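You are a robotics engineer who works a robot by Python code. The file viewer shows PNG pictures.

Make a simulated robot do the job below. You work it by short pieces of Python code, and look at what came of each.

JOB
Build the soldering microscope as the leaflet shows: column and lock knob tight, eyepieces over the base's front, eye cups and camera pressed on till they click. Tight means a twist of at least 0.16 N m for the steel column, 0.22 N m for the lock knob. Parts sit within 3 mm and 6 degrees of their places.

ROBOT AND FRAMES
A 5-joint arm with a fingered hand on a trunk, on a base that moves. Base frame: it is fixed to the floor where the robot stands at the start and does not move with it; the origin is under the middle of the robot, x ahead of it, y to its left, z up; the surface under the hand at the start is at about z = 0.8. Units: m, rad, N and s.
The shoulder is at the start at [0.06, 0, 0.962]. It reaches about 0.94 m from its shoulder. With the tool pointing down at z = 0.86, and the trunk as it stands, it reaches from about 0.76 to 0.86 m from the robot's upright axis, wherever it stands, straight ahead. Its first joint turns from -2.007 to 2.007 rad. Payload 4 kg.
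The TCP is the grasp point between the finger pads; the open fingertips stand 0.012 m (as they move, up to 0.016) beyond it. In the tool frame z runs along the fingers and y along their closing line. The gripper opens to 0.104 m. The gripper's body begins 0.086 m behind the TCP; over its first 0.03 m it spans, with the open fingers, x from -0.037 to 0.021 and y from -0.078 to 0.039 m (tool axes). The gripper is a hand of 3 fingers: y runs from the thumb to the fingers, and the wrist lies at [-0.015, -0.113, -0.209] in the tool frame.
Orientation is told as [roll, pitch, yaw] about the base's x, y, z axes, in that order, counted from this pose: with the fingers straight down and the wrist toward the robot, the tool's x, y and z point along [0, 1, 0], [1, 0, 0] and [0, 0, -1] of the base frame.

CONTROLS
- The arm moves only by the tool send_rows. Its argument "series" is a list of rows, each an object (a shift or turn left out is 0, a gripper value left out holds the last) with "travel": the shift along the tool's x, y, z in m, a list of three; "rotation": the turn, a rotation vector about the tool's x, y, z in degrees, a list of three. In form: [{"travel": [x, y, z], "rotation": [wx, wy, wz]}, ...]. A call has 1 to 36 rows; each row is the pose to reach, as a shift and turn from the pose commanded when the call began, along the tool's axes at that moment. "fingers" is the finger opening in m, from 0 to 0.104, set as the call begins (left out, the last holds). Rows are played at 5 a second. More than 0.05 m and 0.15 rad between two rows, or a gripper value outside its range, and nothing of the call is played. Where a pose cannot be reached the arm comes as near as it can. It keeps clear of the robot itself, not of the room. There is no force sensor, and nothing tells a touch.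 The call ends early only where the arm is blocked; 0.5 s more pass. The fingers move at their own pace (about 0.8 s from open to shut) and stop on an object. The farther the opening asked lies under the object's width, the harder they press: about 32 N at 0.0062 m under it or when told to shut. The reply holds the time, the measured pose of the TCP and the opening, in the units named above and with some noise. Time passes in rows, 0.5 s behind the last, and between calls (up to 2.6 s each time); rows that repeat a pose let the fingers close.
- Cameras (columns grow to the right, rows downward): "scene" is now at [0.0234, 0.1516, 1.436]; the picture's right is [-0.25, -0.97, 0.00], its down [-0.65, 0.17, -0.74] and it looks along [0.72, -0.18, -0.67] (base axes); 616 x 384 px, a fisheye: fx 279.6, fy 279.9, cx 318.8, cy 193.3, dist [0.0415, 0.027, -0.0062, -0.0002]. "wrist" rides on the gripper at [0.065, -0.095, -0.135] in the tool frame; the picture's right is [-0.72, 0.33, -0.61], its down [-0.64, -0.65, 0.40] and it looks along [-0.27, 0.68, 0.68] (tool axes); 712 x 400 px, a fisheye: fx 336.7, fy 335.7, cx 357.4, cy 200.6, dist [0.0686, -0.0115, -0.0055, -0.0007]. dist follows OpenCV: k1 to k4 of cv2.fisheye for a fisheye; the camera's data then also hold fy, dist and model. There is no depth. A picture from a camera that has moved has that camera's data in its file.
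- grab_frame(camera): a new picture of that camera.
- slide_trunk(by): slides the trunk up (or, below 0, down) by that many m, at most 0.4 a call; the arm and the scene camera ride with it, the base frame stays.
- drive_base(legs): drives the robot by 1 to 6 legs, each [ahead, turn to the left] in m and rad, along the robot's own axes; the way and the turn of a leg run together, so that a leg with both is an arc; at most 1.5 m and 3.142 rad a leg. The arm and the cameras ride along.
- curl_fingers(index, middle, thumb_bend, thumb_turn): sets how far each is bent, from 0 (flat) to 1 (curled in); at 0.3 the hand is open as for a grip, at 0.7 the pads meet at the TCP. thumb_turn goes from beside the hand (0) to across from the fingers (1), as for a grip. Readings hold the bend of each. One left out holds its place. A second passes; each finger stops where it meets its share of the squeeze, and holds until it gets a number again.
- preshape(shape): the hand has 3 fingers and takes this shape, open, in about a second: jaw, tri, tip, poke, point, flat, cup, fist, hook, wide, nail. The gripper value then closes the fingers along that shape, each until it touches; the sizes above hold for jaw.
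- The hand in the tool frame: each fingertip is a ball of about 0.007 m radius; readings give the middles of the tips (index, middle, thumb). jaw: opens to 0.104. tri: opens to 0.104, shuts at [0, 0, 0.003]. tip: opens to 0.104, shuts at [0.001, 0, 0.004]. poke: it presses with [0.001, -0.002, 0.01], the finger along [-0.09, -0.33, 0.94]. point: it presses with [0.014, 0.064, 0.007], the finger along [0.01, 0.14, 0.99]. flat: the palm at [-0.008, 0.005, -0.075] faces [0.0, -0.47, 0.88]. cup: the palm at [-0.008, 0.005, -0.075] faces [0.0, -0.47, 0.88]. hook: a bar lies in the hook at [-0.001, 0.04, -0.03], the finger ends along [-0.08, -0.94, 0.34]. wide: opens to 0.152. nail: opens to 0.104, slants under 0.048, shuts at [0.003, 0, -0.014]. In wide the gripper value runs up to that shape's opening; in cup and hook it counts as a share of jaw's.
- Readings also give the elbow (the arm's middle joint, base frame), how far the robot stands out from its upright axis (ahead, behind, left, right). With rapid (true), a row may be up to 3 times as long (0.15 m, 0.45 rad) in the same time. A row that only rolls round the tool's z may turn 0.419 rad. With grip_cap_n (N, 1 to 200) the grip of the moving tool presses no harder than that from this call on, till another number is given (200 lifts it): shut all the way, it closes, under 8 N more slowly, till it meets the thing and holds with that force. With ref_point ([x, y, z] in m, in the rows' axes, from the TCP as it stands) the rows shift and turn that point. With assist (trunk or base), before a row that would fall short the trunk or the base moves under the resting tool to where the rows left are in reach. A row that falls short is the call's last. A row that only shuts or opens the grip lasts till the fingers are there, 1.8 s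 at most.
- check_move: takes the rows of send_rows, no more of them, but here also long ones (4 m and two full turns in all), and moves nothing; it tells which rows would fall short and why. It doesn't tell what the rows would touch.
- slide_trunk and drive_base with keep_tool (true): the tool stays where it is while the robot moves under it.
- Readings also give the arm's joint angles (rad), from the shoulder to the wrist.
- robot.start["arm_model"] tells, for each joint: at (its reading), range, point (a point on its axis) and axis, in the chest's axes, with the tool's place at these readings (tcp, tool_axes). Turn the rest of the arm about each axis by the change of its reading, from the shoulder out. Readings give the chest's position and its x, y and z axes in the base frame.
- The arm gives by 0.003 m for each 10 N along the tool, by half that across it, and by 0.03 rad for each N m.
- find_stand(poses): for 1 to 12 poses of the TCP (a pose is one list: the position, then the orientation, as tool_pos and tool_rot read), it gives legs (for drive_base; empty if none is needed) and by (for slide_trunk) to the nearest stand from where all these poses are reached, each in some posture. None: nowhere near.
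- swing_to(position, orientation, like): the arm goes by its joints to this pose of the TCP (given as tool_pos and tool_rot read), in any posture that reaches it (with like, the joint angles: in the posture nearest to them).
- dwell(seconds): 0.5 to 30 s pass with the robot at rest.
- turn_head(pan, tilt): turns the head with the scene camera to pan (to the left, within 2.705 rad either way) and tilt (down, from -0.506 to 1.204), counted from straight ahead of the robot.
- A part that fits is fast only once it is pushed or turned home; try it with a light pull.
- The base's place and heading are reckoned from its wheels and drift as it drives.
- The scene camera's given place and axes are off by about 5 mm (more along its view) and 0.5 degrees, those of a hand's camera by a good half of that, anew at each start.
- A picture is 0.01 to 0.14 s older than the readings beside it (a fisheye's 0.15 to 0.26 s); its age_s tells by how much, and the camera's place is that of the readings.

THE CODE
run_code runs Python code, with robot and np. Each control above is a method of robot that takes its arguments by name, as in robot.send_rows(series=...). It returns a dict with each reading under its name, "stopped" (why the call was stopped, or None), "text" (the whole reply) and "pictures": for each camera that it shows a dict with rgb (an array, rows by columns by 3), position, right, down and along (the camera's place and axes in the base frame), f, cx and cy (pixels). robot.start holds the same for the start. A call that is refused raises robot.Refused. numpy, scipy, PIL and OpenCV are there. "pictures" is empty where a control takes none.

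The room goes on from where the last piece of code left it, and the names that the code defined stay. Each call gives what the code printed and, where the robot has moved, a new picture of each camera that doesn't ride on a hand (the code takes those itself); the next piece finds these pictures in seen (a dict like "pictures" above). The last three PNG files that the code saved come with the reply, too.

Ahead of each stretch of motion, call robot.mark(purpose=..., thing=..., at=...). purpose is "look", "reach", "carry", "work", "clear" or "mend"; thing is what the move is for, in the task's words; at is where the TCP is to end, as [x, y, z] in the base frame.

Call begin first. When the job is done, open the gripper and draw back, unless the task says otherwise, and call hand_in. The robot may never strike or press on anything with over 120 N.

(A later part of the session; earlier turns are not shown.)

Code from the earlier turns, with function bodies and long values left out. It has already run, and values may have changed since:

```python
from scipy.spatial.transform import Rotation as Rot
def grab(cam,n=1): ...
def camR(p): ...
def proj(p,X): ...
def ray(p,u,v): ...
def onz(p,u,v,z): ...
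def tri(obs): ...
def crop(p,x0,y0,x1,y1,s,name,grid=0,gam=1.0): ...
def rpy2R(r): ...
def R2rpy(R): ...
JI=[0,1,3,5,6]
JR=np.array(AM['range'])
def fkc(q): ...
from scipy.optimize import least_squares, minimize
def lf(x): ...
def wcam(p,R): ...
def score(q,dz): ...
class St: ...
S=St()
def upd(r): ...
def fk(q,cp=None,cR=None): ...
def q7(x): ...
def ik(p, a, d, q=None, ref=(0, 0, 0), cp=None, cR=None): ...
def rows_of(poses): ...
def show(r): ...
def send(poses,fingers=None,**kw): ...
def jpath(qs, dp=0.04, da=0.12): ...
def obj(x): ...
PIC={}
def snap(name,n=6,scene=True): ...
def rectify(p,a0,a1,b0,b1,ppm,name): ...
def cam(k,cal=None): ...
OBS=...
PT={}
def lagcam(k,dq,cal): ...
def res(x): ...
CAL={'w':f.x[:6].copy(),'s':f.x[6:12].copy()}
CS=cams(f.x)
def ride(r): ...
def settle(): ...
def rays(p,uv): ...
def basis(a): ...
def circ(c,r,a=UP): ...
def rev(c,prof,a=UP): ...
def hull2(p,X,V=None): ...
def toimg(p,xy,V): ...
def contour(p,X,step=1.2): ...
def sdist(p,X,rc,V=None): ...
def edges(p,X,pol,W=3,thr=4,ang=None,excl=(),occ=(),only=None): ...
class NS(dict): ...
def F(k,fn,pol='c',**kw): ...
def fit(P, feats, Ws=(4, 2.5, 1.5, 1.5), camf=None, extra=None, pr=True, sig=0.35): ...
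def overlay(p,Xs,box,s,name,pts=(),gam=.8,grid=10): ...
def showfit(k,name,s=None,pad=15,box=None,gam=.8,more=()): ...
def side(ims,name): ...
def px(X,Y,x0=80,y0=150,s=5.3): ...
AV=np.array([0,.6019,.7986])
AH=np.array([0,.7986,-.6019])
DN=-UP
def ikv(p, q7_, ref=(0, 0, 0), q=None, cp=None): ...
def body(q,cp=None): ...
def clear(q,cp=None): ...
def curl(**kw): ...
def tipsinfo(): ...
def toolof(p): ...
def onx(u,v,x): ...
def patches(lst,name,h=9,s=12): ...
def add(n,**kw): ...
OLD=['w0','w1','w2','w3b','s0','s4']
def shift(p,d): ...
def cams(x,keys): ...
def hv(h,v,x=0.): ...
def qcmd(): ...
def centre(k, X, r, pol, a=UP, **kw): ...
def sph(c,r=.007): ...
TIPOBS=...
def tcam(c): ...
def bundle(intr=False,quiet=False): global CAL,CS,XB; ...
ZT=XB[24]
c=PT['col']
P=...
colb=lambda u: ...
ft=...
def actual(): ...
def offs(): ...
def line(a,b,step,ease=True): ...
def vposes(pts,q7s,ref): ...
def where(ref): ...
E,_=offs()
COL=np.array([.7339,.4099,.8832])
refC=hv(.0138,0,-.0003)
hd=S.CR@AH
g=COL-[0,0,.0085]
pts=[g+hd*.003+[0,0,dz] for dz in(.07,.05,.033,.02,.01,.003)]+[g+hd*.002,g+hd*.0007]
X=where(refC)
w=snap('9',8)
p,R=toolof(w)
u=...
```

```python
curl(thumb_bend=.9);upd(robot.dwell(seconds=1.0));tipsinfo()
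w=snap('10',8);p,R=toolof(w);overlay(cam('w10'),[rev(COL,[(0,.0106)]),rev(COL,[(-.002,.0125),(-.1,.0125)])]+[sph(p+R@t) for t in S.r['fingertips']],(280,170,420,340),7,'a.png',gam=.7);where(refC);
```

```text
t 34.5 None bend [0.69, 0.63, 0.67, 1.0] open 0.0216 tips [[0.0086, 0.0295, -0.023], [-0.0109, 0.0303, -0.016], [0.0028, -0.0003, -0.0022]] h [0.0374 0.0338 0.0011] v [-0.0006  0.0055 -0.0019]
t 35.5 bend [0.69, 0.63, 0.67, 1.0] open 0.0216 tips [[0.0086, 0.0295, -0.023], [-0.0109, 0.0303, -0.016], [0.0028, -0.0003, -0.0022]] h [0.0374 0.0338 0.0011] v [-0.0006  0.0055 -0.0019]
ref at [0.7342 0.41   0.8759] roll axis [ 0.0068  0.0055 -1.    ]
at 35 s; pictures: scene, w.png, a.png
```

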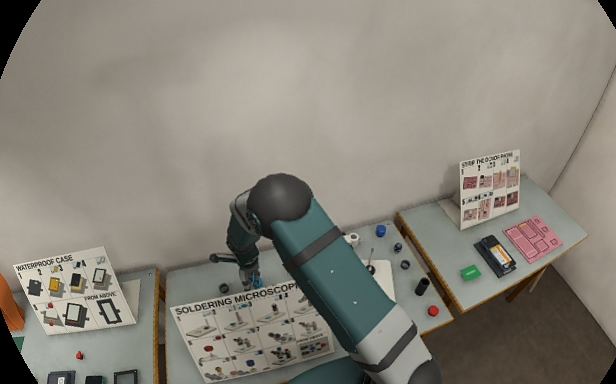

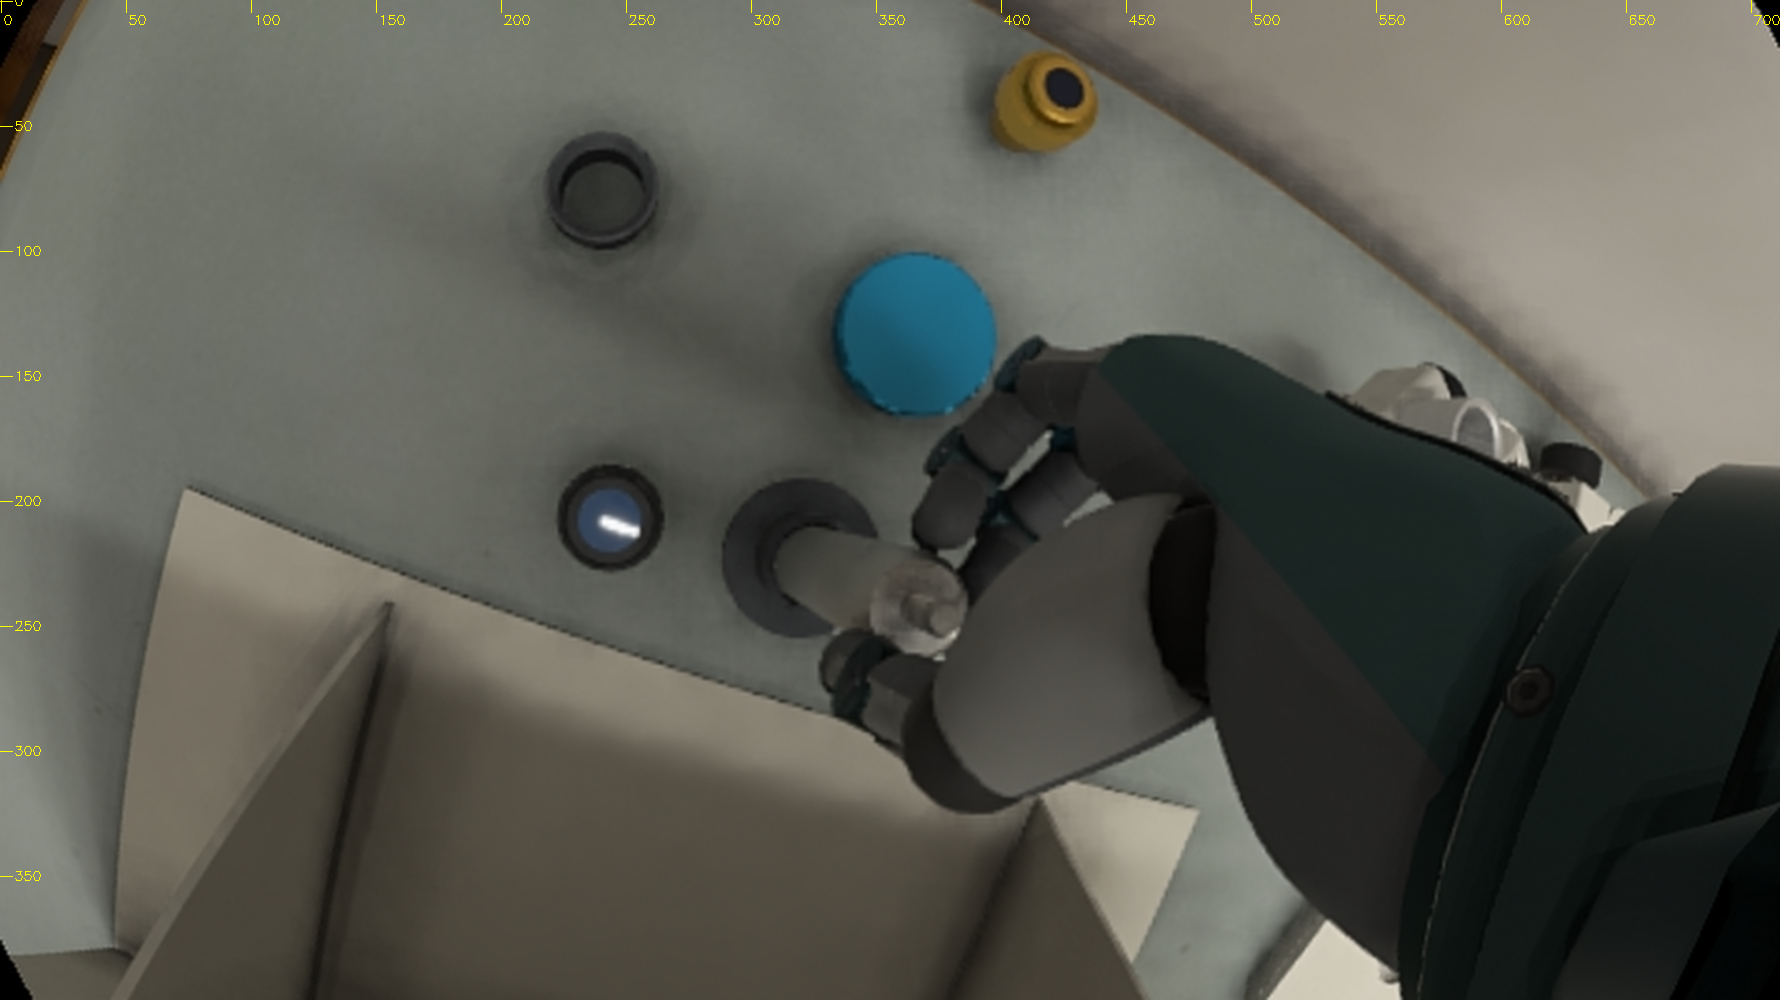

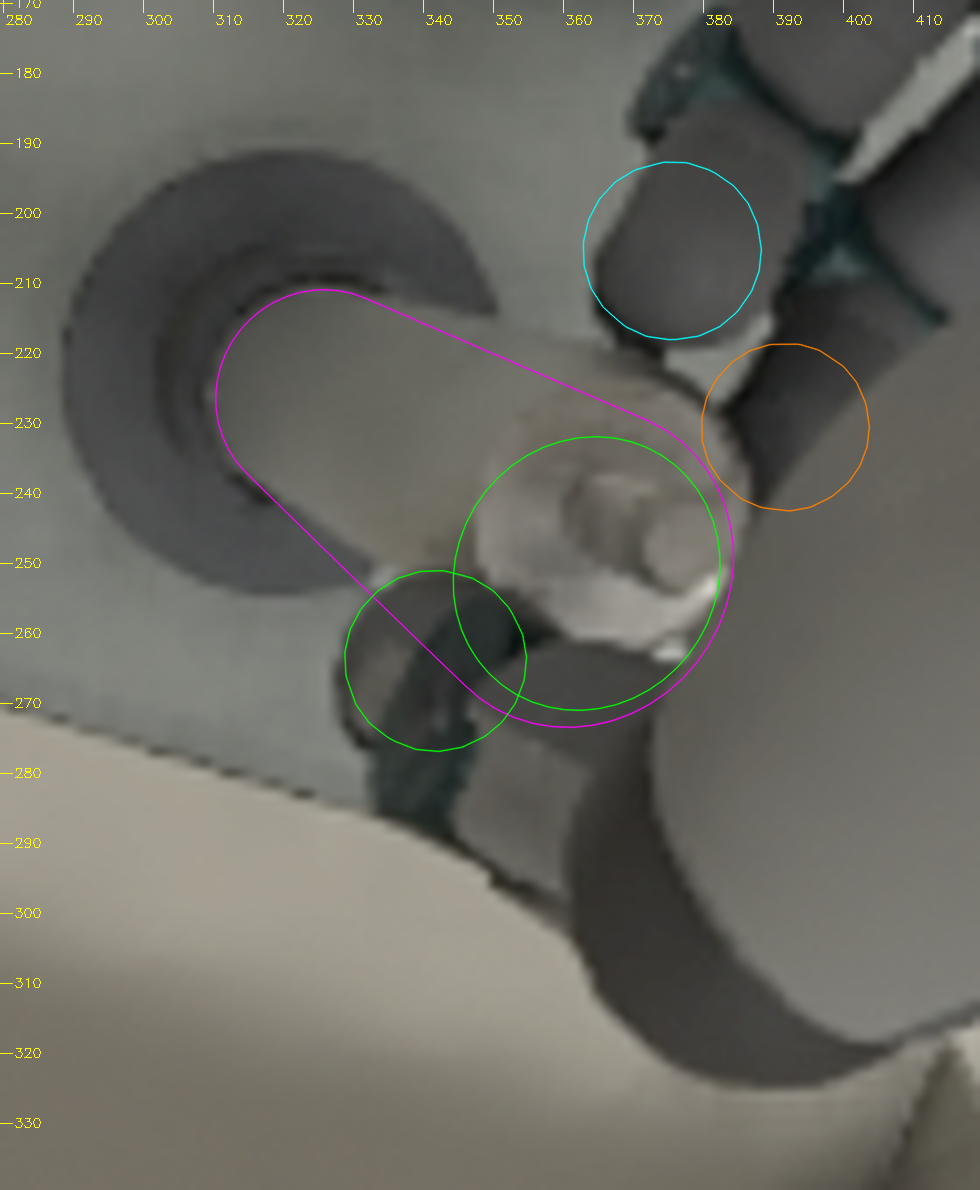

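```python
def handpoly(k): return []
u=fit(dict(x=(COL[0]+.005,.005),y=(COL[1]-.002,.005),z=(COL[2],.0007),bx=(.7336,.003),by=(.4097,.003)),
 [F('w10',lambda u:circ([u.x,u.y,u.z],.0106),'c',ang=[(60,180),(270,350)],thr=2),F('w10',lambda u:np.vstack([circ([u.x,u.y,u.z-.002],.0125),circ([u.bx,u.by,.785],.0125)]),'c',only=[(300,200),(362,200),(362,225),(333,251),(300,251)],thr=2)])
showfit('w10','a.png',10);print((np.array([u.x,u.y,0])-COL*[1,1,0])@np.array([hd,S.CR[:,0]]).T*1000,(np.array([u.x-u.bx,u.y-u.by,0]))@np.array([hd,S.CR[:,0]]).T/.098*57.3)
```

```text
x=0.7387(0.1)  y=0.4102(0.2)  z=0.8830(0.6)  bx=0.7341(0.1)  by=0.4110(0.1)
  fit: w10:38/0.19 w10:83/0.12
[4.5587 1.6269] [2.7398 0.3209]
at 35 s; pictures: a.png
```

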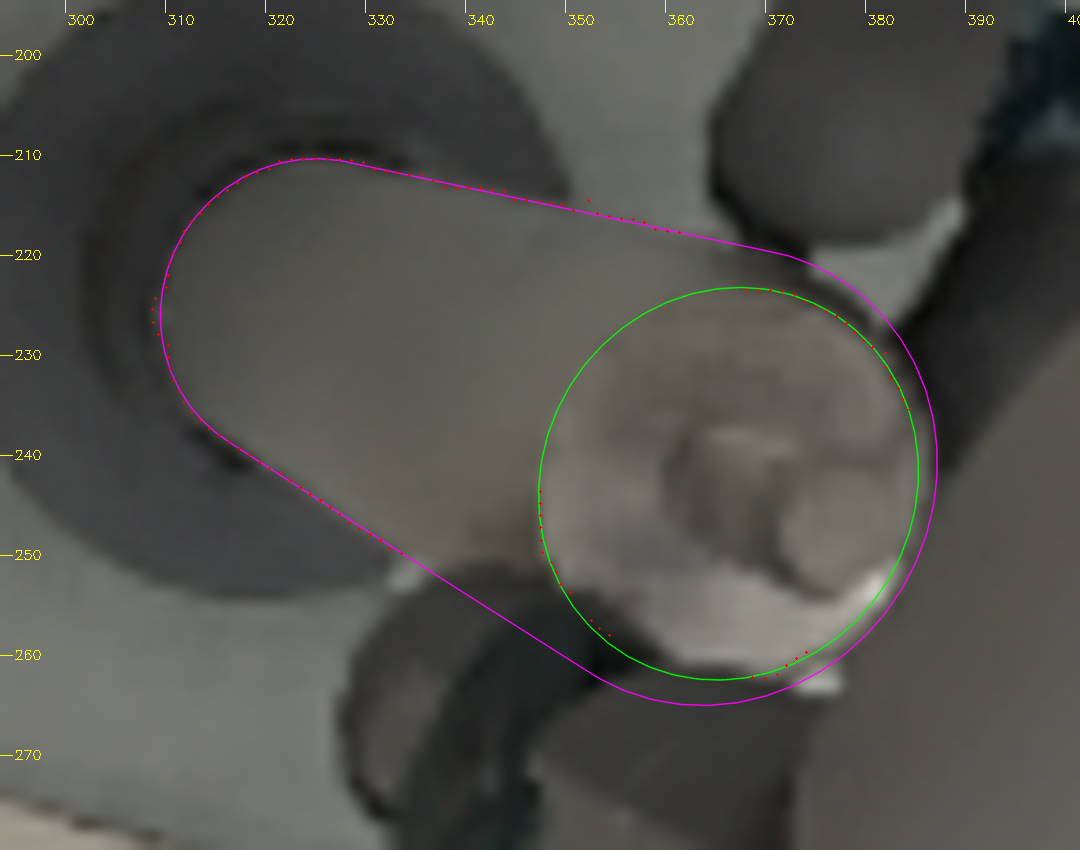

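```python
robot.mark(purpose='carry',thing='steel column',at=[.766,-.023,.92])
c0=S.Cp+S.CR@refC;xd=S.CR[:,0];c1=c0-hd*.0052-xd*.001
pts=[(c0+c1)/2,c1]+[c1+[0,0,d] for d in(.003,.009,.018,.03,.043,.055,.06)]
send(vposes(pts,np.radians(45),refC));settle();tipsinfo();where(refC)
w=snap('11',8);crop(w,280,170,420,340,7,'a.png',10,gam=.7);
```

```text
t 37.6 stop None pos [0.7158, 0.4158, 0.9343] rpy [-0.001, 0.646, -0.272] open 0.021 bend [0.62, 0.59, 0.66, 1.0] q [-0.513, 0.749, 0.0, 1.754, 0.0, 0.641, 0.794] chest [0.2528, 0.1414, 1.2091] xyh [0.2531, 0.1411, 0.014]
  err mm [-1.8  1.6  1.1] deg [-0.04  0.02 -0.27]
t 38.1 bend [0.62, 0.59, 0.66, 1.0] open 0.021 tips [[0.0084, 0.0329, -0.02], [-0.0115, 0.0319, -0.0142], [0.0012, 0.0013, -0.0037]] h [0.0383 0.034  0.0033] v [ 0.0038  0.0079 -0.0022]
ref at [0.7286 0.4107 0.9346] roll axis [-0.0039 -0.0018 -1.    ]
at 38 s; pictures: scene, w.png, a.png
```

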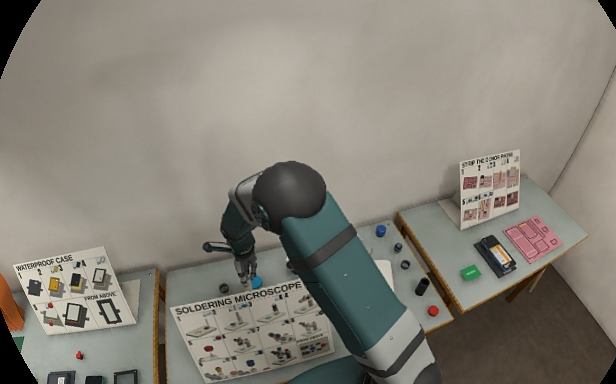

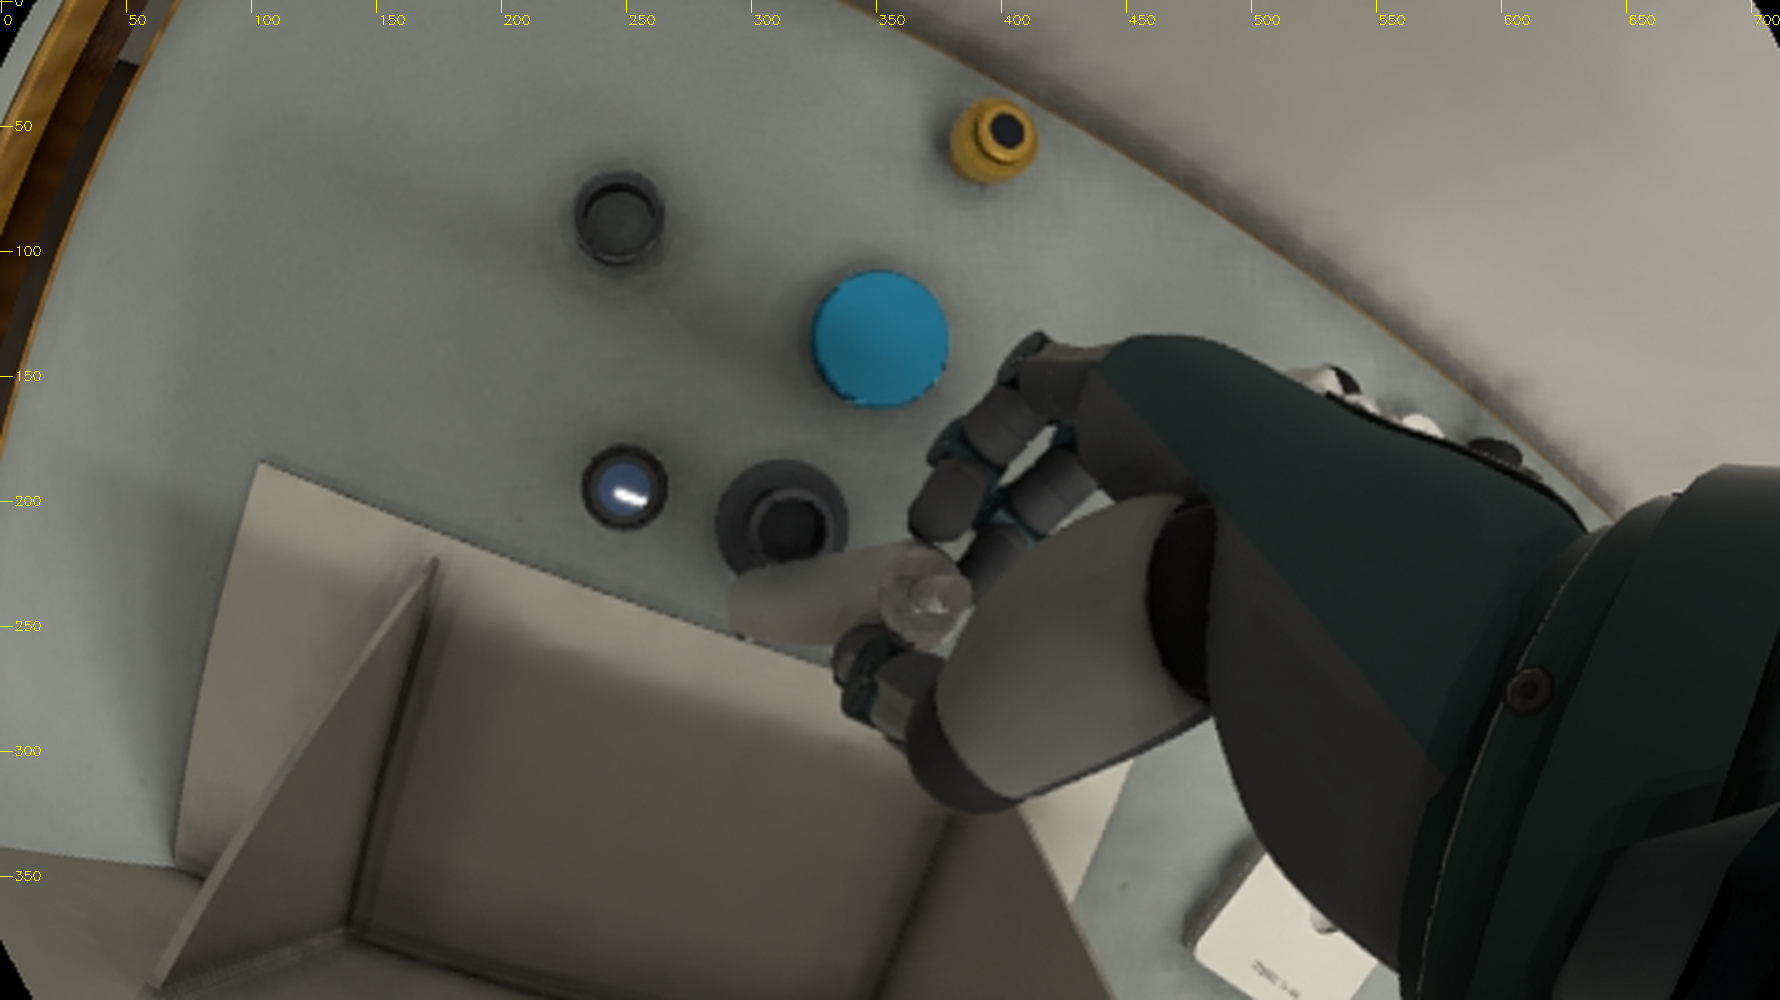

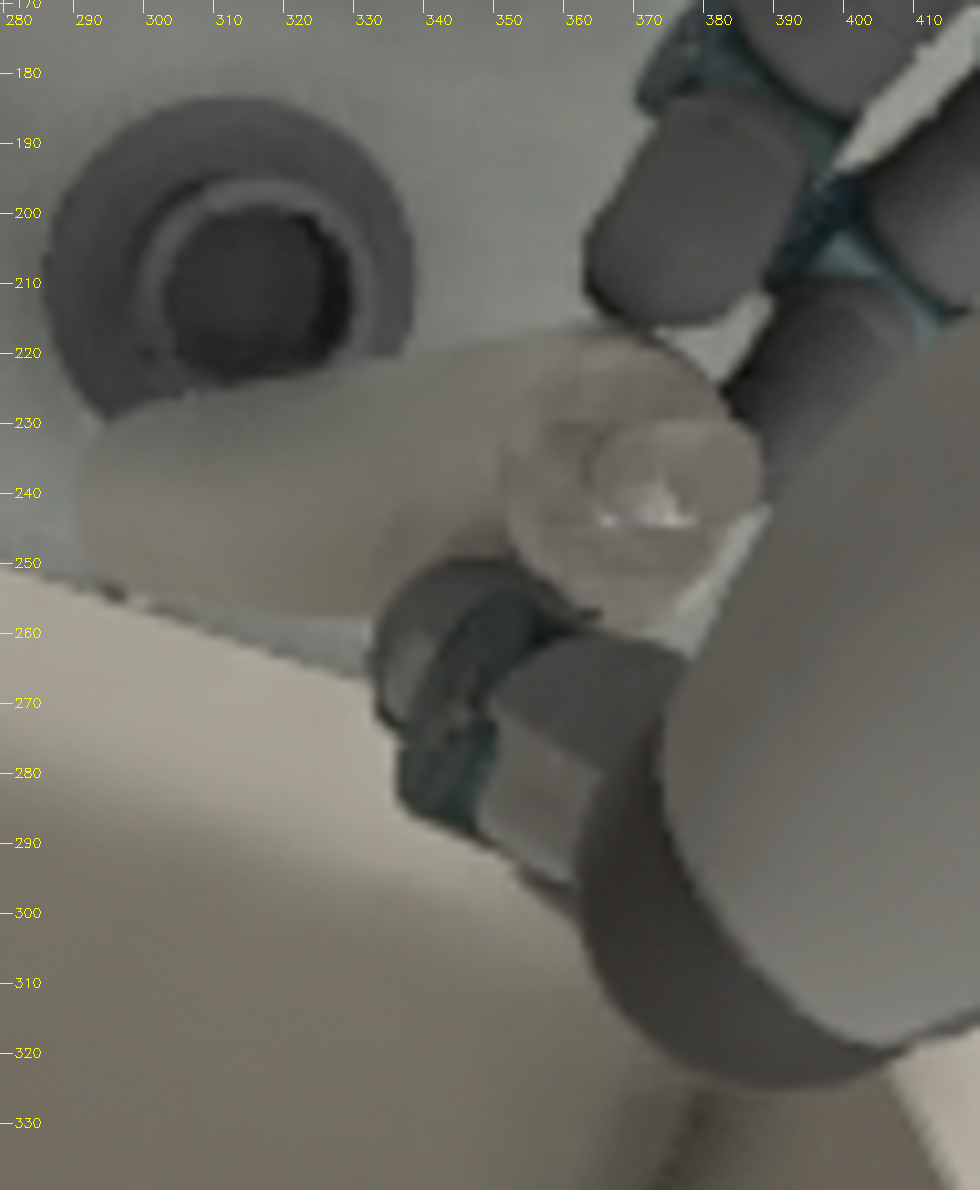

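```python
def hcam(k):
    p=tcam(CAL['w']);p['rgb']=PIC[k]['rgb'];return p
HC=lambda k,u:hcam(k)
def axis_hv(a,b):   # direction (pointing down the part) from tilts toward the fingers (a) and toward x (b)
    d=AV+np.tan(a)*AH+np.tan(b)*np.array([1.,0,0]);return d/np.linalg.norm(d)
def coltop(u): return hv(u.h,u.v,u.x)
def fitcol(k,g,L=(.121,.003),only=None,thr=1.2,top=[(60,180),(270,350)]):
    P=dict(h=(g['h'],.003),v=(g['v'],.002),x=(g['x'],.003),a=(g['a'],.1),b=(g['b'],.1),L=L)
    ft=[F(k,lambda u:circ(coltop(u),.0106,axis_hv(u.a,u.b)),'c',ang=top,thr=thr),F(k,lambda u:rev(coltop(u),[(.002,.0125),(u.L-.001,.0125)],axis_hv(u.a,u.b)),'c',thr=thr,only=only)]
    return fit(P,ft,camf=HC)
tc=hcam('w11')
def guess_on(tc,uv,v):
    d=ray(tc,*uv);X=tc['position']+d*(v-tc['position']@AV)/(d@AV);return np.array([X@AH,X@AV,X[0]])
print(guess_on(tc,(369.5,237.5),-.007),guess_on(tc,(303,241),.11))
a=guess_on(tc,(369.5,237.5),-.007);b=guess_on(tc,(303,241),.11)
uC=fitcol('w11',dict(h=a[0],v=a[1],x=a[2],a=np.arctan((b[0]-a[0])/.117),b=np.arctan((b[2]-a[2])/.117)),only=[(280,200),(360,200),(360,225),(331,259),(280,262)])
print(np.degrees([uC.a,uC.b]));showfit('w11','a.png',10);
u=fit(dict(x=(.7336,.003),y=(.4097,.003),z=(.785,.01),r=(.0135,.002),hr=(.028,.001)),[F('w11',lambda u:circ([u.x,u.y,u.z],u.r),'d',ang=(160,400)),F('w11',lambda u:rev([u.x,u.y,ZT],[(0,u.hr),(.003,u.hr)]),'d',ang=(150,370))])
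```

```text
[ 0.0213 -0.007   0.002 ] [-0.0088  0.11    0.0014]
h=0.0213(0.1)  v=-0.0059(0.9)  x=0.0016(0.3)  a=-0.2482(3.8)  b=-0.0113(4.3)  L=0.1222(2.3)
  fit: w11:46/0.51 w11:101/0.22
[-14.2197  -0.6461]
x=0.7330(0.1)  y=0.4095(0.1)  z=0.7846(0.9)  r=0.0136(0.1)  hr=0.0281(0.1)
  fit: w11:48/0.20 w11:85/0.14
at 38 s; pictures: a.png
```

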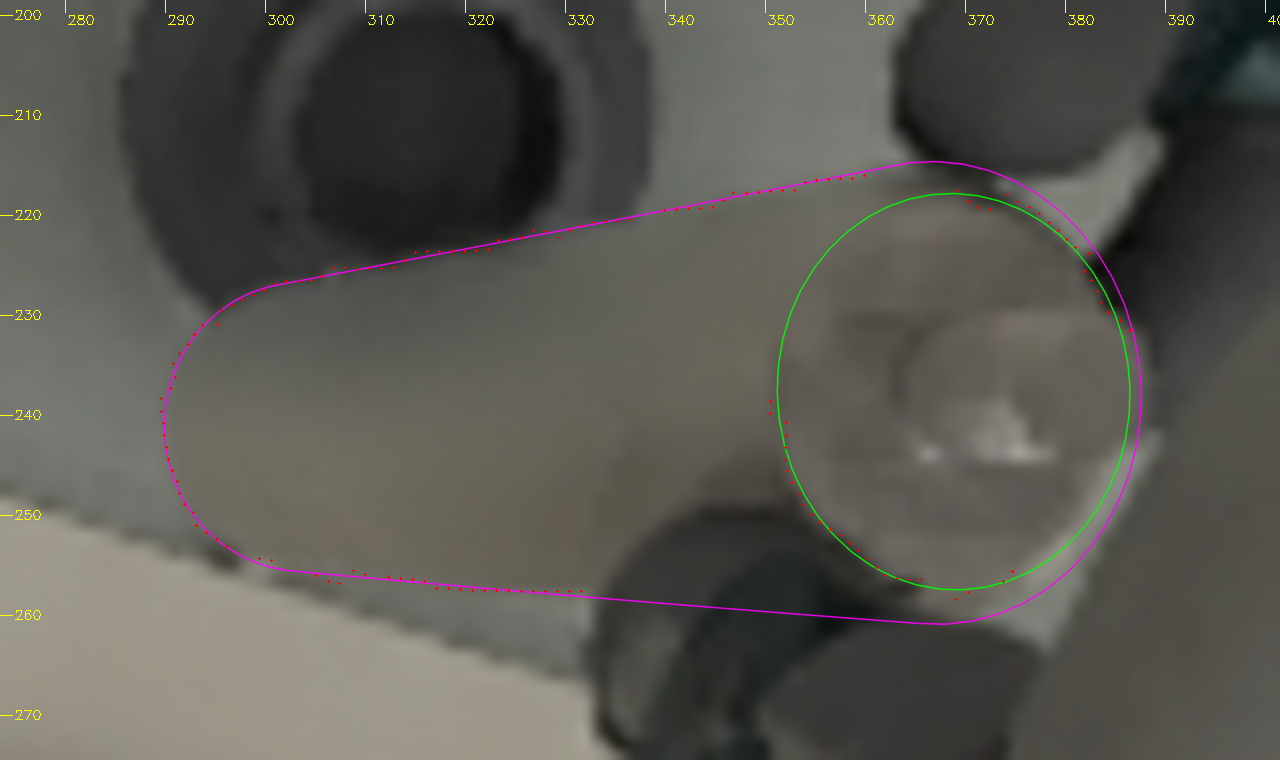

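```python
def ikr(p,a,d,r7,ref,q=None,w7=.02):
    # point ref at p, tool axis a as near d as the roll r7 allows
    q=(S.q if q is None else q).copy();a=np.array(a,float);d=np.array(d,float)
    def mk(x): return np.array([x[0],x[1],0,x[2],0,x[3],r7])
    I=[0,1,3,5]
    f=least_squares(lambda x:(lambda P,R:np.r_[P+R@ref-p,.01*(R@a-d)])(*fk(mk(x))),np.clip(q[I],JR[I,0]+.01,JR[I,1]-.01),bounds=(JR[I,0],JR[I,1]),xtol=1e-12,ftol=1e-12,gtol=1e-14)
    return mk(f.x),np.degrees(np.linalg.norm(f.fun[3:])/.01)
STUD=PT['studtop'].copy()
aC=axis_hv(uC.a,uC.b);botC=coltop(uC)+aC*uC.L
for r in(-171,-165,-150,171): print(r,ikr(np.array([STUD[0],STUD[1],.90]),aC,DN,np.radians(r),botC))
q1=ikv(np.array([.735,.405,1.02]),np.radians(35),refC)
q2=ikv(np.array([.745,.30,1.075]),np.radians(-20),refC)
q3=ikv(np.array([.755,.10,1.07]),np.radians(-115),refC)
q4,_=ikr(np.array([STUD[0],STUD[1],.905]),aC,DN,np.radians(-171),botC)
P=jpath([qcmd(),q1,q2,q3,q4],dp=.035,da=.135);print(len(P))
def qof(p,R,q):
    return q7(least_squares(lambda x:(lambda P,M:np.r_[P-p,.2*Rot.from_matrix(M@R.T).as_rotvec()])(*fk(q7(x))),q[JI]).x)
q=S.q
for p,R in P[::3]:
    q=qof(p,R,q);print(p+R@botC,round(np.degrees(q[6])),clear(q))
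print(robot.check_move(series=rows_of(P))['text'])
```

```text
-171 (array([ 0.3181,  0.6571,  0.    ,  1.6403,  0.    ,  1.091 , -2.9845]), np.float64(1.5775787014052411))
-165 (array([ 0.3095,  0.6598,  0.    ,  1.6369,  0.    ,  1.0876, -2.8798]), np.float64(3.03278821570659))
-150 (array([ 0.2906,  0.6609,  0.    ,  1.6377,  0.    ,  1.0642, -2.618 ]), np.float64(6.498548591444209))
171 (array([0.3467, 0.642 , 0.    , 1.6632, 0.    , 1.0799, 2.9845]), np.float64(2.825701983778015))
25
[0.7109 0.417  0.8377] 44 leaflet 0.055 palm | wall 0.146 palm
[0.7141 0.3945 0.9269] 27 leaflet 0.103 palm | wall 0.139 palm
[0.7198 0.3312 0.9543] -1 leaflet 0.126 palm | wall 0.138 palm
[0.7317 0.2649 0.9647] -29 leaflet 0.136 palm | wall 0.144 palm
[0.7425 0.1979 0.9648] -58 leaflet 0.136 palm | wall 0.151 fore
[0.7517 0.1334 0.9601] -88 leaflet 0.129 palm | wall 0.161 fore
[0.7646 0.074  0.9573] -118 leaflet 0.125 palm | wall 0.169 fore
[0.7721 0.0184 0.9366] -147 leaflet 0.153 palm | wall 0.148 fore
[ 0.7658 -0.0229  0.905 ] -171 leaflet 0.197 palm | wall 0.123 fore
every row is in reach
fingertips at the last pose, as now bent (base frame): [[0.745, -0.017, 1.023], [0.757, -0.002, 1.017], [0.78, -0.027, 1.02]]
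at 38 s; pictures: scene
```

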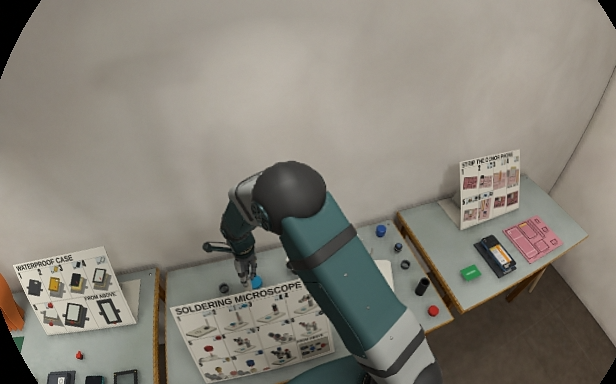

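```python
send(P);settle();tipsinfo();where(botC)
w=snap('12',12);crop(w,240,150,420,310,7,'a.png',10,gam=.8);
```

```text
t 43.6 stop None pos [0.7836, -0.0284, 1.0189] rpy [0.041, 0.4, 2.7] open 0.0206 bend [0.6, 0.58, 0.66, 1.0] q [0.316, 0.642, 0.0, 1.641, 0.0, 1.107, -2.983] chest [0.2527, 0.1411, 1.2091] xyh [0.2531, 0.1411, 0.014]
  err mm [-1.  -1.3  2.7] deg [ 0.06  0.07 -0.06]
t 44.1 bend [0.6, 0.58, 0.66, 1.0] open 0.0206 tips [[0.0081, 0.0342, -0.0197], [-0.0112, 0.0332, -0.0129], [0.0007, 0.002, -0.004]] h [0.0392 0.0343 0.004 ] v [ 0.0049  0.0097 -0.002 ]
ref at [ 0.7643 -0.0242  0.9066] roll axis [-0.2343  0.073  -0.9695]
at 44 s; pictures: scene, w.png, a.png
```

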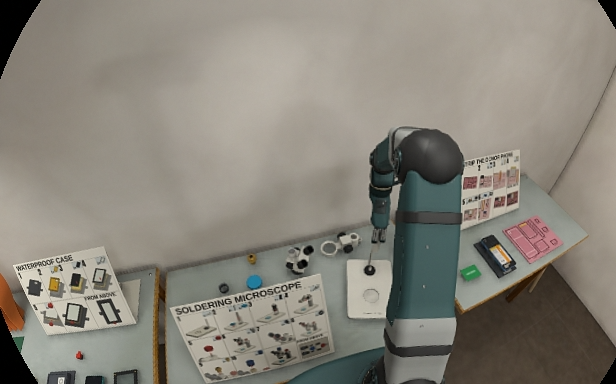

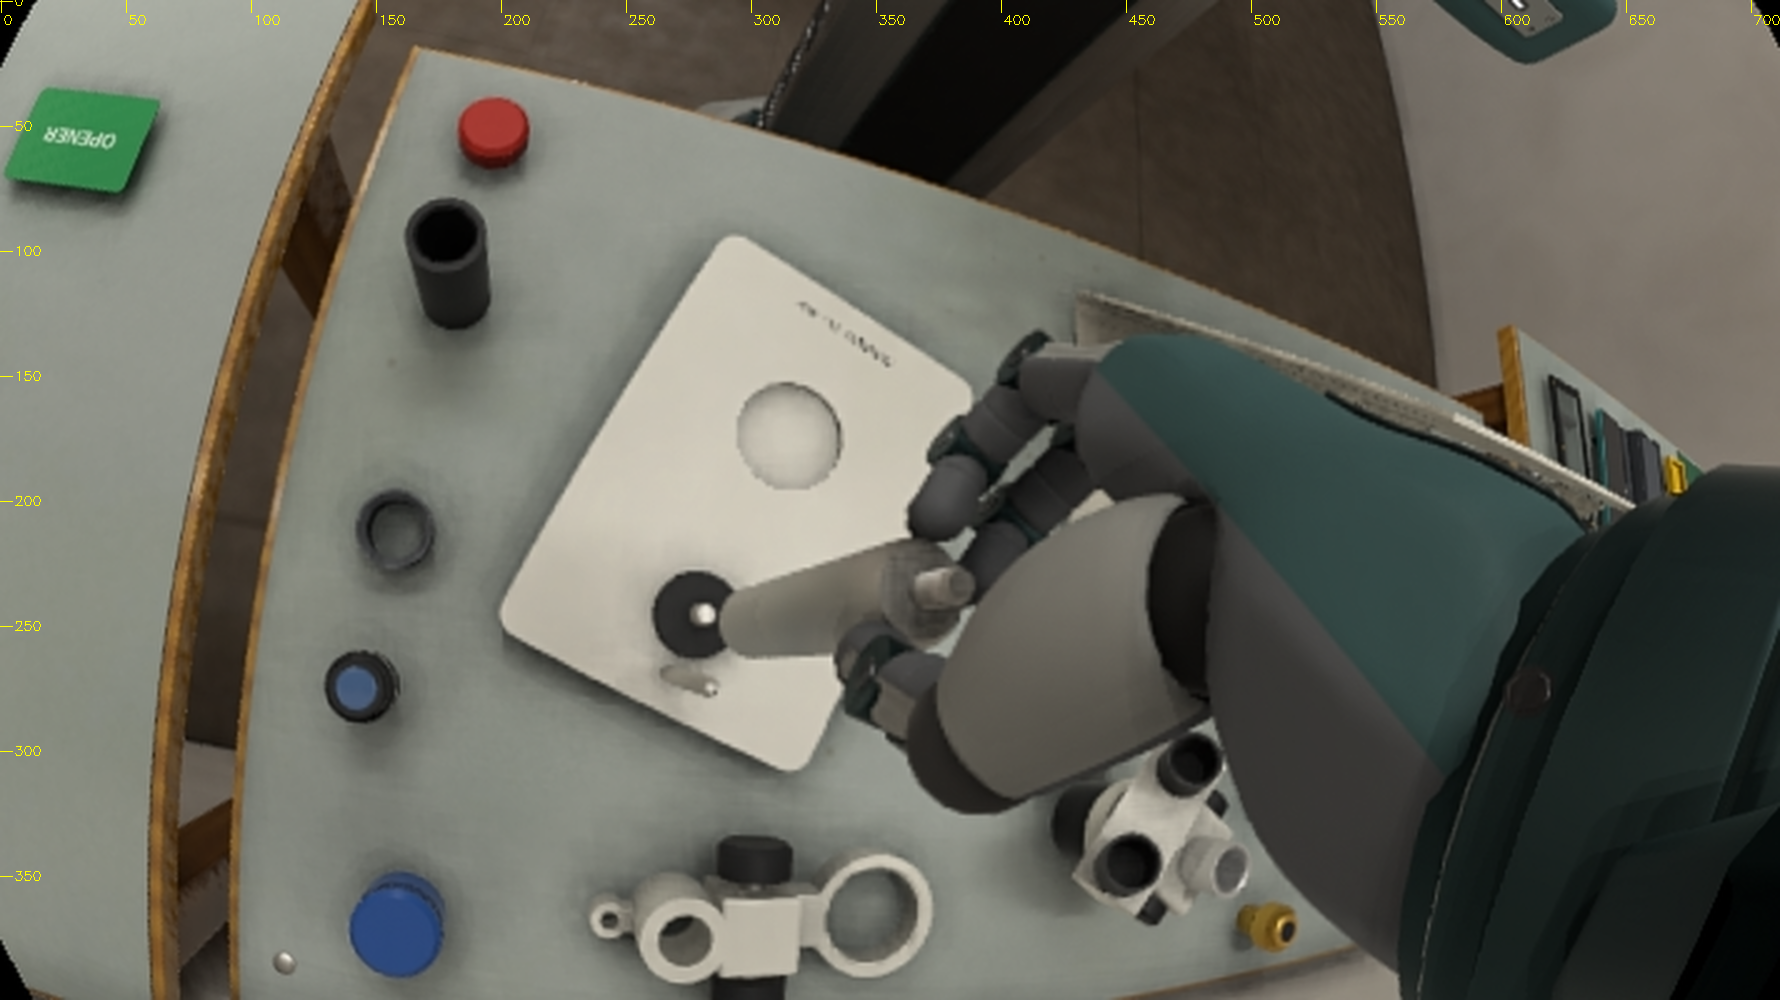

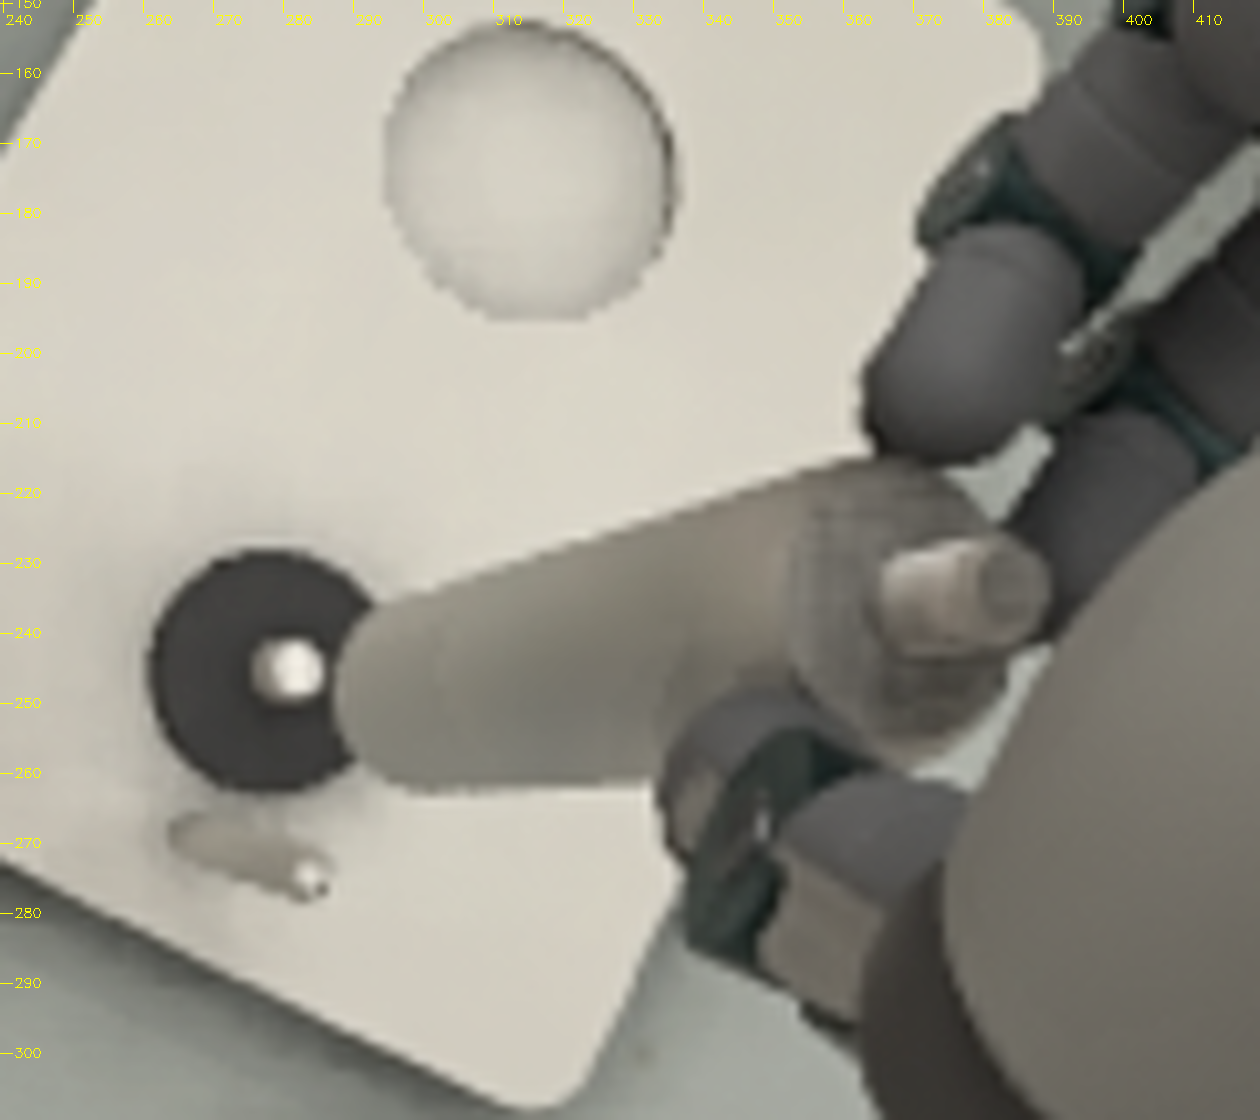

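```python
for n,r_,pol in [('ep1',.009,[-.3,0,1]),('collar',.0135,'d'),('ring',.0325,'b'),('brass',.0075,'d'),('tube',.0135,'d'),('screw',.005,'c'),('lug',.004,'d')]:
    uv=centre('w12',PT[n],r_,pol);print(n,np.round(uv,2),proj(cam('w12'),PT[n]));OBS[n]['w12']=uv
add('recess',w12=(315.4,174.0));add('studtop',w12=(282,245.2));add('rodtop',w12=(284,274.8));add('spotA',w12=(331.5,300));add('photo',w12=(491.5,347.5));add('tubeL',w12=(477.3,304));add('tubeR',w12=(453,344.5))
patches([('w12',*OBS[n]['w12']) for n in OBS if 'w12' in OBS[n]],'a.png',14,8)
bundle()
```

```text
w12 r 0.00906 n 41 d 0.0013 -0.001
ep1 [141.94 274.86] [[140.8419 275.8819]]
w12 r 0.0126 n 52 d -0.0002 -0.001
collar [273.74 376.03] [[272.9127 375.7703]]
w12 r 0.03432 n 104 d -0.001 -0.0014
ring [349.4  366.33] [[348.527  365.6014]]
w12 r 0.00759 n 17 d 0.0001 -0.0048
brass [514.75 372.12] [[513.0064 372.3748]]
w12 r 0.01571 n 59 d 0.0029 0.0001
tube [176.82  91.41] [[175.9849  93.7421]]
w12 r 0.00575 n 21 d 0.0003 -0.0003
screw [113.16 385.29] [[112.8993 385.4592]]
w12 r 0.00427 n 17 d -0.0003 -0.0008
lug [243.29 367.9 ] [[242.6699 367.5717]]
cost 58.585720474116975 w [ 0.0023 -0.0028 -0.0073  0.0005 -0.0004 -0.002 ] [0.0004 0.0004 0.0005 0.0009 0.0007 0.0004] 
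s [-0.0008  0.0009 -0.0045 -0.0079  0.0011 -0.0028] [0.002  0.0021 0.0011 0.0019 0.0018 0.0011] 
zt 0.7606215022904892 0.0011660956339267345 [ 0.0015 -0.0033 -0.0004  0.      0.     -0.    ] tips [-0.4  0.5 -1.3 -0.4 -0.4  0.1  1.8  1.4]
collar [ 0.9178 -0.0067  0.8062] [ 0.1 -0.   0.  -0.1 -0.3  0.2 -0.   0.1  0.  -0.3 -0.  -0. ]
lug [ 0.9214 -0.0386  0.7769] [ 0.1  0.  -0.1 -0.   0.   0. ]
ring [0.9073 0.0984 0.7787] [ 0.2 -0.1  0.  -0.2 -0.1  0.1 -0.3  0.  -0.2 -0.6 -0.1 -0.2]
rodtop [ 0.7966 -0.0307  0.8803] [-1.2  0.3  1.   0.1 -0.5 -0.2 -0.3  0. ]
studtop [ 0.7655 -0.0221  0.8012] [-0.1  0.1  0.1 -0.2 -0.  -0. ]
recess [0.6648 0.0069 0.7775] [-0.  -0.3 -0.1  0.1 -0.1  0.3 -0.  -0.   0.2 -0.1 -0.  -0. ]
spotA [0.8231 0.0648 0.7615] [-0.2  0.  -0.2  0.1 -0.   0.1]
spotB [0.7915 0.1515 0.7607] [-0.   0.1  0.1 -0.1]
screw [ 0.9785 -0.1942  0.7604] [ 0.3 -0.2  0.1 -0.   0.1  0.1  0.2 -0.   0.1 -0.1]
ep1 [ 0.8299 -0.1686  0.805 ] [-0.2 -0.3 -0.2  0.3  0.   0.1  0.1  0.1  0.   0.  -0.1  0. ]
tube [ 0.634  -0.1795  0.8378] [-0.2  0.6  1.5 -0.1  0.4 -0.3 -0.1  0.5 -0.2 -0.3  0.   0.1]
knob [ 0.5419 -0.1901  0.7779] [ 0.1  0.1 -0.1 -0.1  0.1 -0.1 -0.1  0.   0.  -0.1 -0.1 -0.1]
camtop [ 0.936  -0.1368  0.7971] [ 0.1 -0.1  0.   0.2 -0.1 -0.1 -0.   0.5 -0.2 -0. ]
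TR [0.654  0.1948 1.0266] [-0.1  0.6 -0.4  0.4  0.6 -0.9  0.9  0.3 -0.1 -0.6]
BR [0.5074 0.1843 0.7598] [ 0.1 -0.1 -0.  -0.1]
TL [0.626  0.6152 1.0256] [-0.4  0.1  0.2  0.5 -1.1  0.4 -0.4 -0.1 -0.1  0.  -0.4  0.1]
BL [0.4749 0.6021 0.7675] [-0.4 -0.2 -0.2  0.1]
tubeL [0.8    0.2166 0.873 ] [ 0.1  0.1 -0.1  0.1  0.1  0. ]
tubeR [0.8521 0.1856 0.8729] [-1.1 -0.2 -0.1  0.3  0.4 -0.6 -0.   0.1]
spotC [0.7966 0.3237 0.7602] [ 0.3 -0.   0.   0.2]
screwL [0.9055 0.8253 0.7979] [ 0.1 -0.   0.   0.  -0.  -0.2  0.3  0.3]
tblBL [0.9397 0.7801 0.7499] [-0.3  0.2 -0.2 -0.2]
photo [0.8556 0.2516 0.8757] [ 0.  -0.1 -0.   0.2  0.2 -0.2  0.  -0. ]
brass [0.9172 0.4054 0.8011] [ 0.   0.1  0.1  0.4  0.3 -0.8  0.   0.3  0.2  0.1  0.1 -0.1 -0.2 -0.1 -0.2 -0.3]
plate [0.821  0.4078 0.7717] [-0.1  0.   0.1  0.4 -0.2  0.5  0.   0.  -0.  -0.4]
ep2 [0.7229 0.476  0.808 ] [-0.1 -0.1 -0.   1.  -0.1  0.1  0.4 -0.3]
col [0.7336 0.4103 0.8833] [ 0.  -0.   0.2  0.5 -0.1 -0.2]
standL [0.6646 0.6218 0.7509] [-0.1  0.1  0.1 -0. ]
at 44 s; pictures: a.png
```

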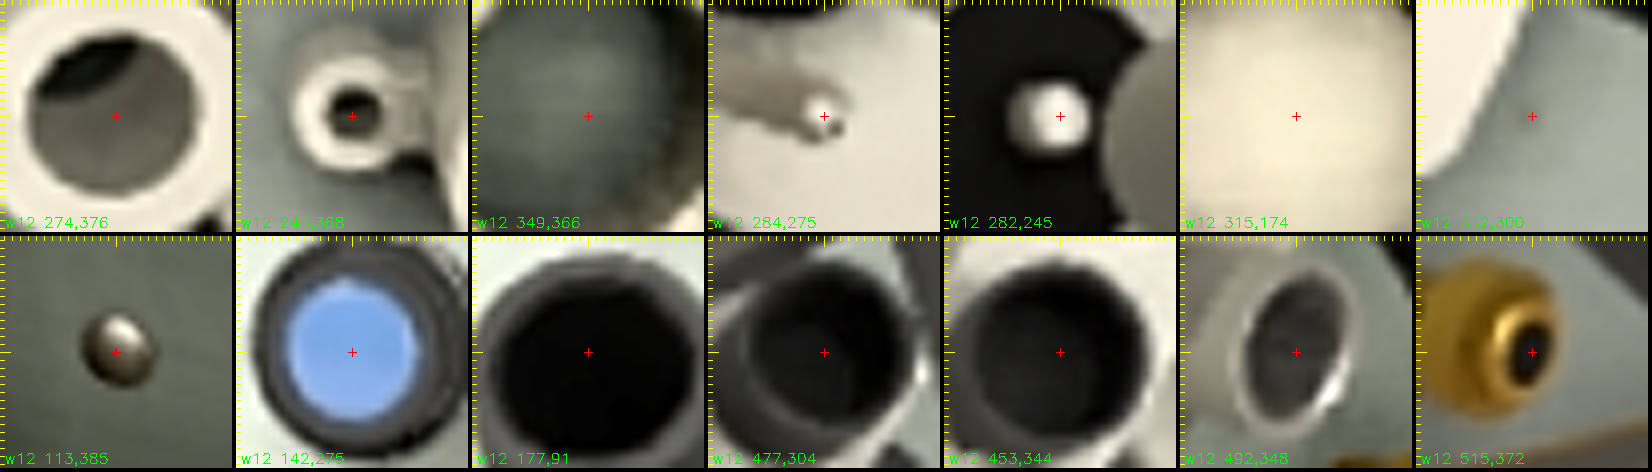

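```python
add('tube',w12=(177.7,93.2));add('tubeR',w12=(451.3,345));add('spotA',w12=(331.3,300.4))
bundle(quiet=True);ZT=XB[24];print({n:PT[n] for n in('studtop','rodtop','recess','tube','tubeR','col')})
g0=dict(uC);g0['a']=-.31
uC=fitcol('w12',g0,only=[(280,200),(362,200),(362,225),(331,264),(280,266)],top=[(50,100),(150,240),(270,320)]);print(np.degrees([uC.a,uC.b]));a=showfit('w12',None,9)
aC=axis_hv(uC.a,uC.b);botC=coltop(uC)+aC*uC.L
def world(k,X): p,R=toolof(PIC[k]);return p+X@R.T
colW=lambda k:world(k,rev(coltop(uC),[(.002,.0125),(uC.L,.0125)],aC))
cf=lambda k,u:CS[k] if k in OLD else cam(k)
P=dict(x=(.7655,.003),y=(-.022,.003),zf=(.786,.005),zb=(.7775,.001),rf=(.021,.003),zs=(.801,.003),rs=(.005,.001))
fl=lambda u:rev([u.x,u.y,0],[(u.zb,u.rf),(u.zf,u.rf)]);sd=lambda u:rev([u.x,u.y,0],[(u.zf,u.rs),(u.zs,u.rs)])
ft=[F('w12',fl,'d',occ=[lambda u:colW('w12')]),F('w12',sd,'b'),F('w1',fl,'d'),F('w2',fl,'d',occ=[sd]),F('w1',sd,'b'),F('w2',sd,'b')]
uS=fit(P,ft,camf=cf);side([a,showfit('w12',None,9),showfit('w2',None,9)],'a.png')
print('foot',world('w12',botC),'axis',toolof(PIC['w12'])[1]@aC)
```

```text
cost 57.89185791068857 w [ 0.0022 -0.0028 -0.0073  0.0005 -0.0003 -0.002 ] [0.0004 0.0004 0.0005 0.0009 0.0008 0.0004] 
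s [-0.0006  0.0016 -0.0039 -0.0076  0.0008 -0.0027] [0.002  0.0021 0.0011 0.0019 0.0018 0.0011] 
zt 0.7601603908106043 0.0011041120315866523 [ 0.0018 -0.0031 -0.0014  0.      0.     -0.    ] tips [-0.3  0.6 -1.2 -0.3 -0.3  0.1  1.9  1.5]
{'studtop': array([ 0.7655, -0.0221,  0.8011]), 'rodtop': array([ 0.7967, -0.0307,  0.8801]), 'recess': array([0.6648, 0.0069, 0.7774]), 'tube': array([ 0.6347, -0.1786,  0.8355]), 'tubeR': array([0.8533, 0.1849, 0.8712]), 'col': array([0.7336, 0.4104, 0.8832])}
h=0.0214(0.1)  v=-0.0050(1.0)  x=0.0021(0.3)  a=-0.3055(4.3)  b=-0.0313(3.7)  L=0.1231(2.1)
  fit: w12:41/0.30 w12:115/0.15
[-17.5052  -1.7939]
x=0.7658(0.1)  y=-0.0226(0.1)  zf=0.7852(0.4)  zb=0.7780(0.4)  rf=0.0213(0.1)  zs=0.8021(0.6)  rs=0.0044(0.1)
  fit: w12:69/0.17 w12:24/0.18 w1:77/0.12 w2:71/0.17 w1:26/0.23 w2:25/0.24
foot [ 0.7711 -0.0255  0.905 ] axis [ 0.0501 -0.0353 -0.9982]
at 44 s; pictures: none, as the robot has not moved
```

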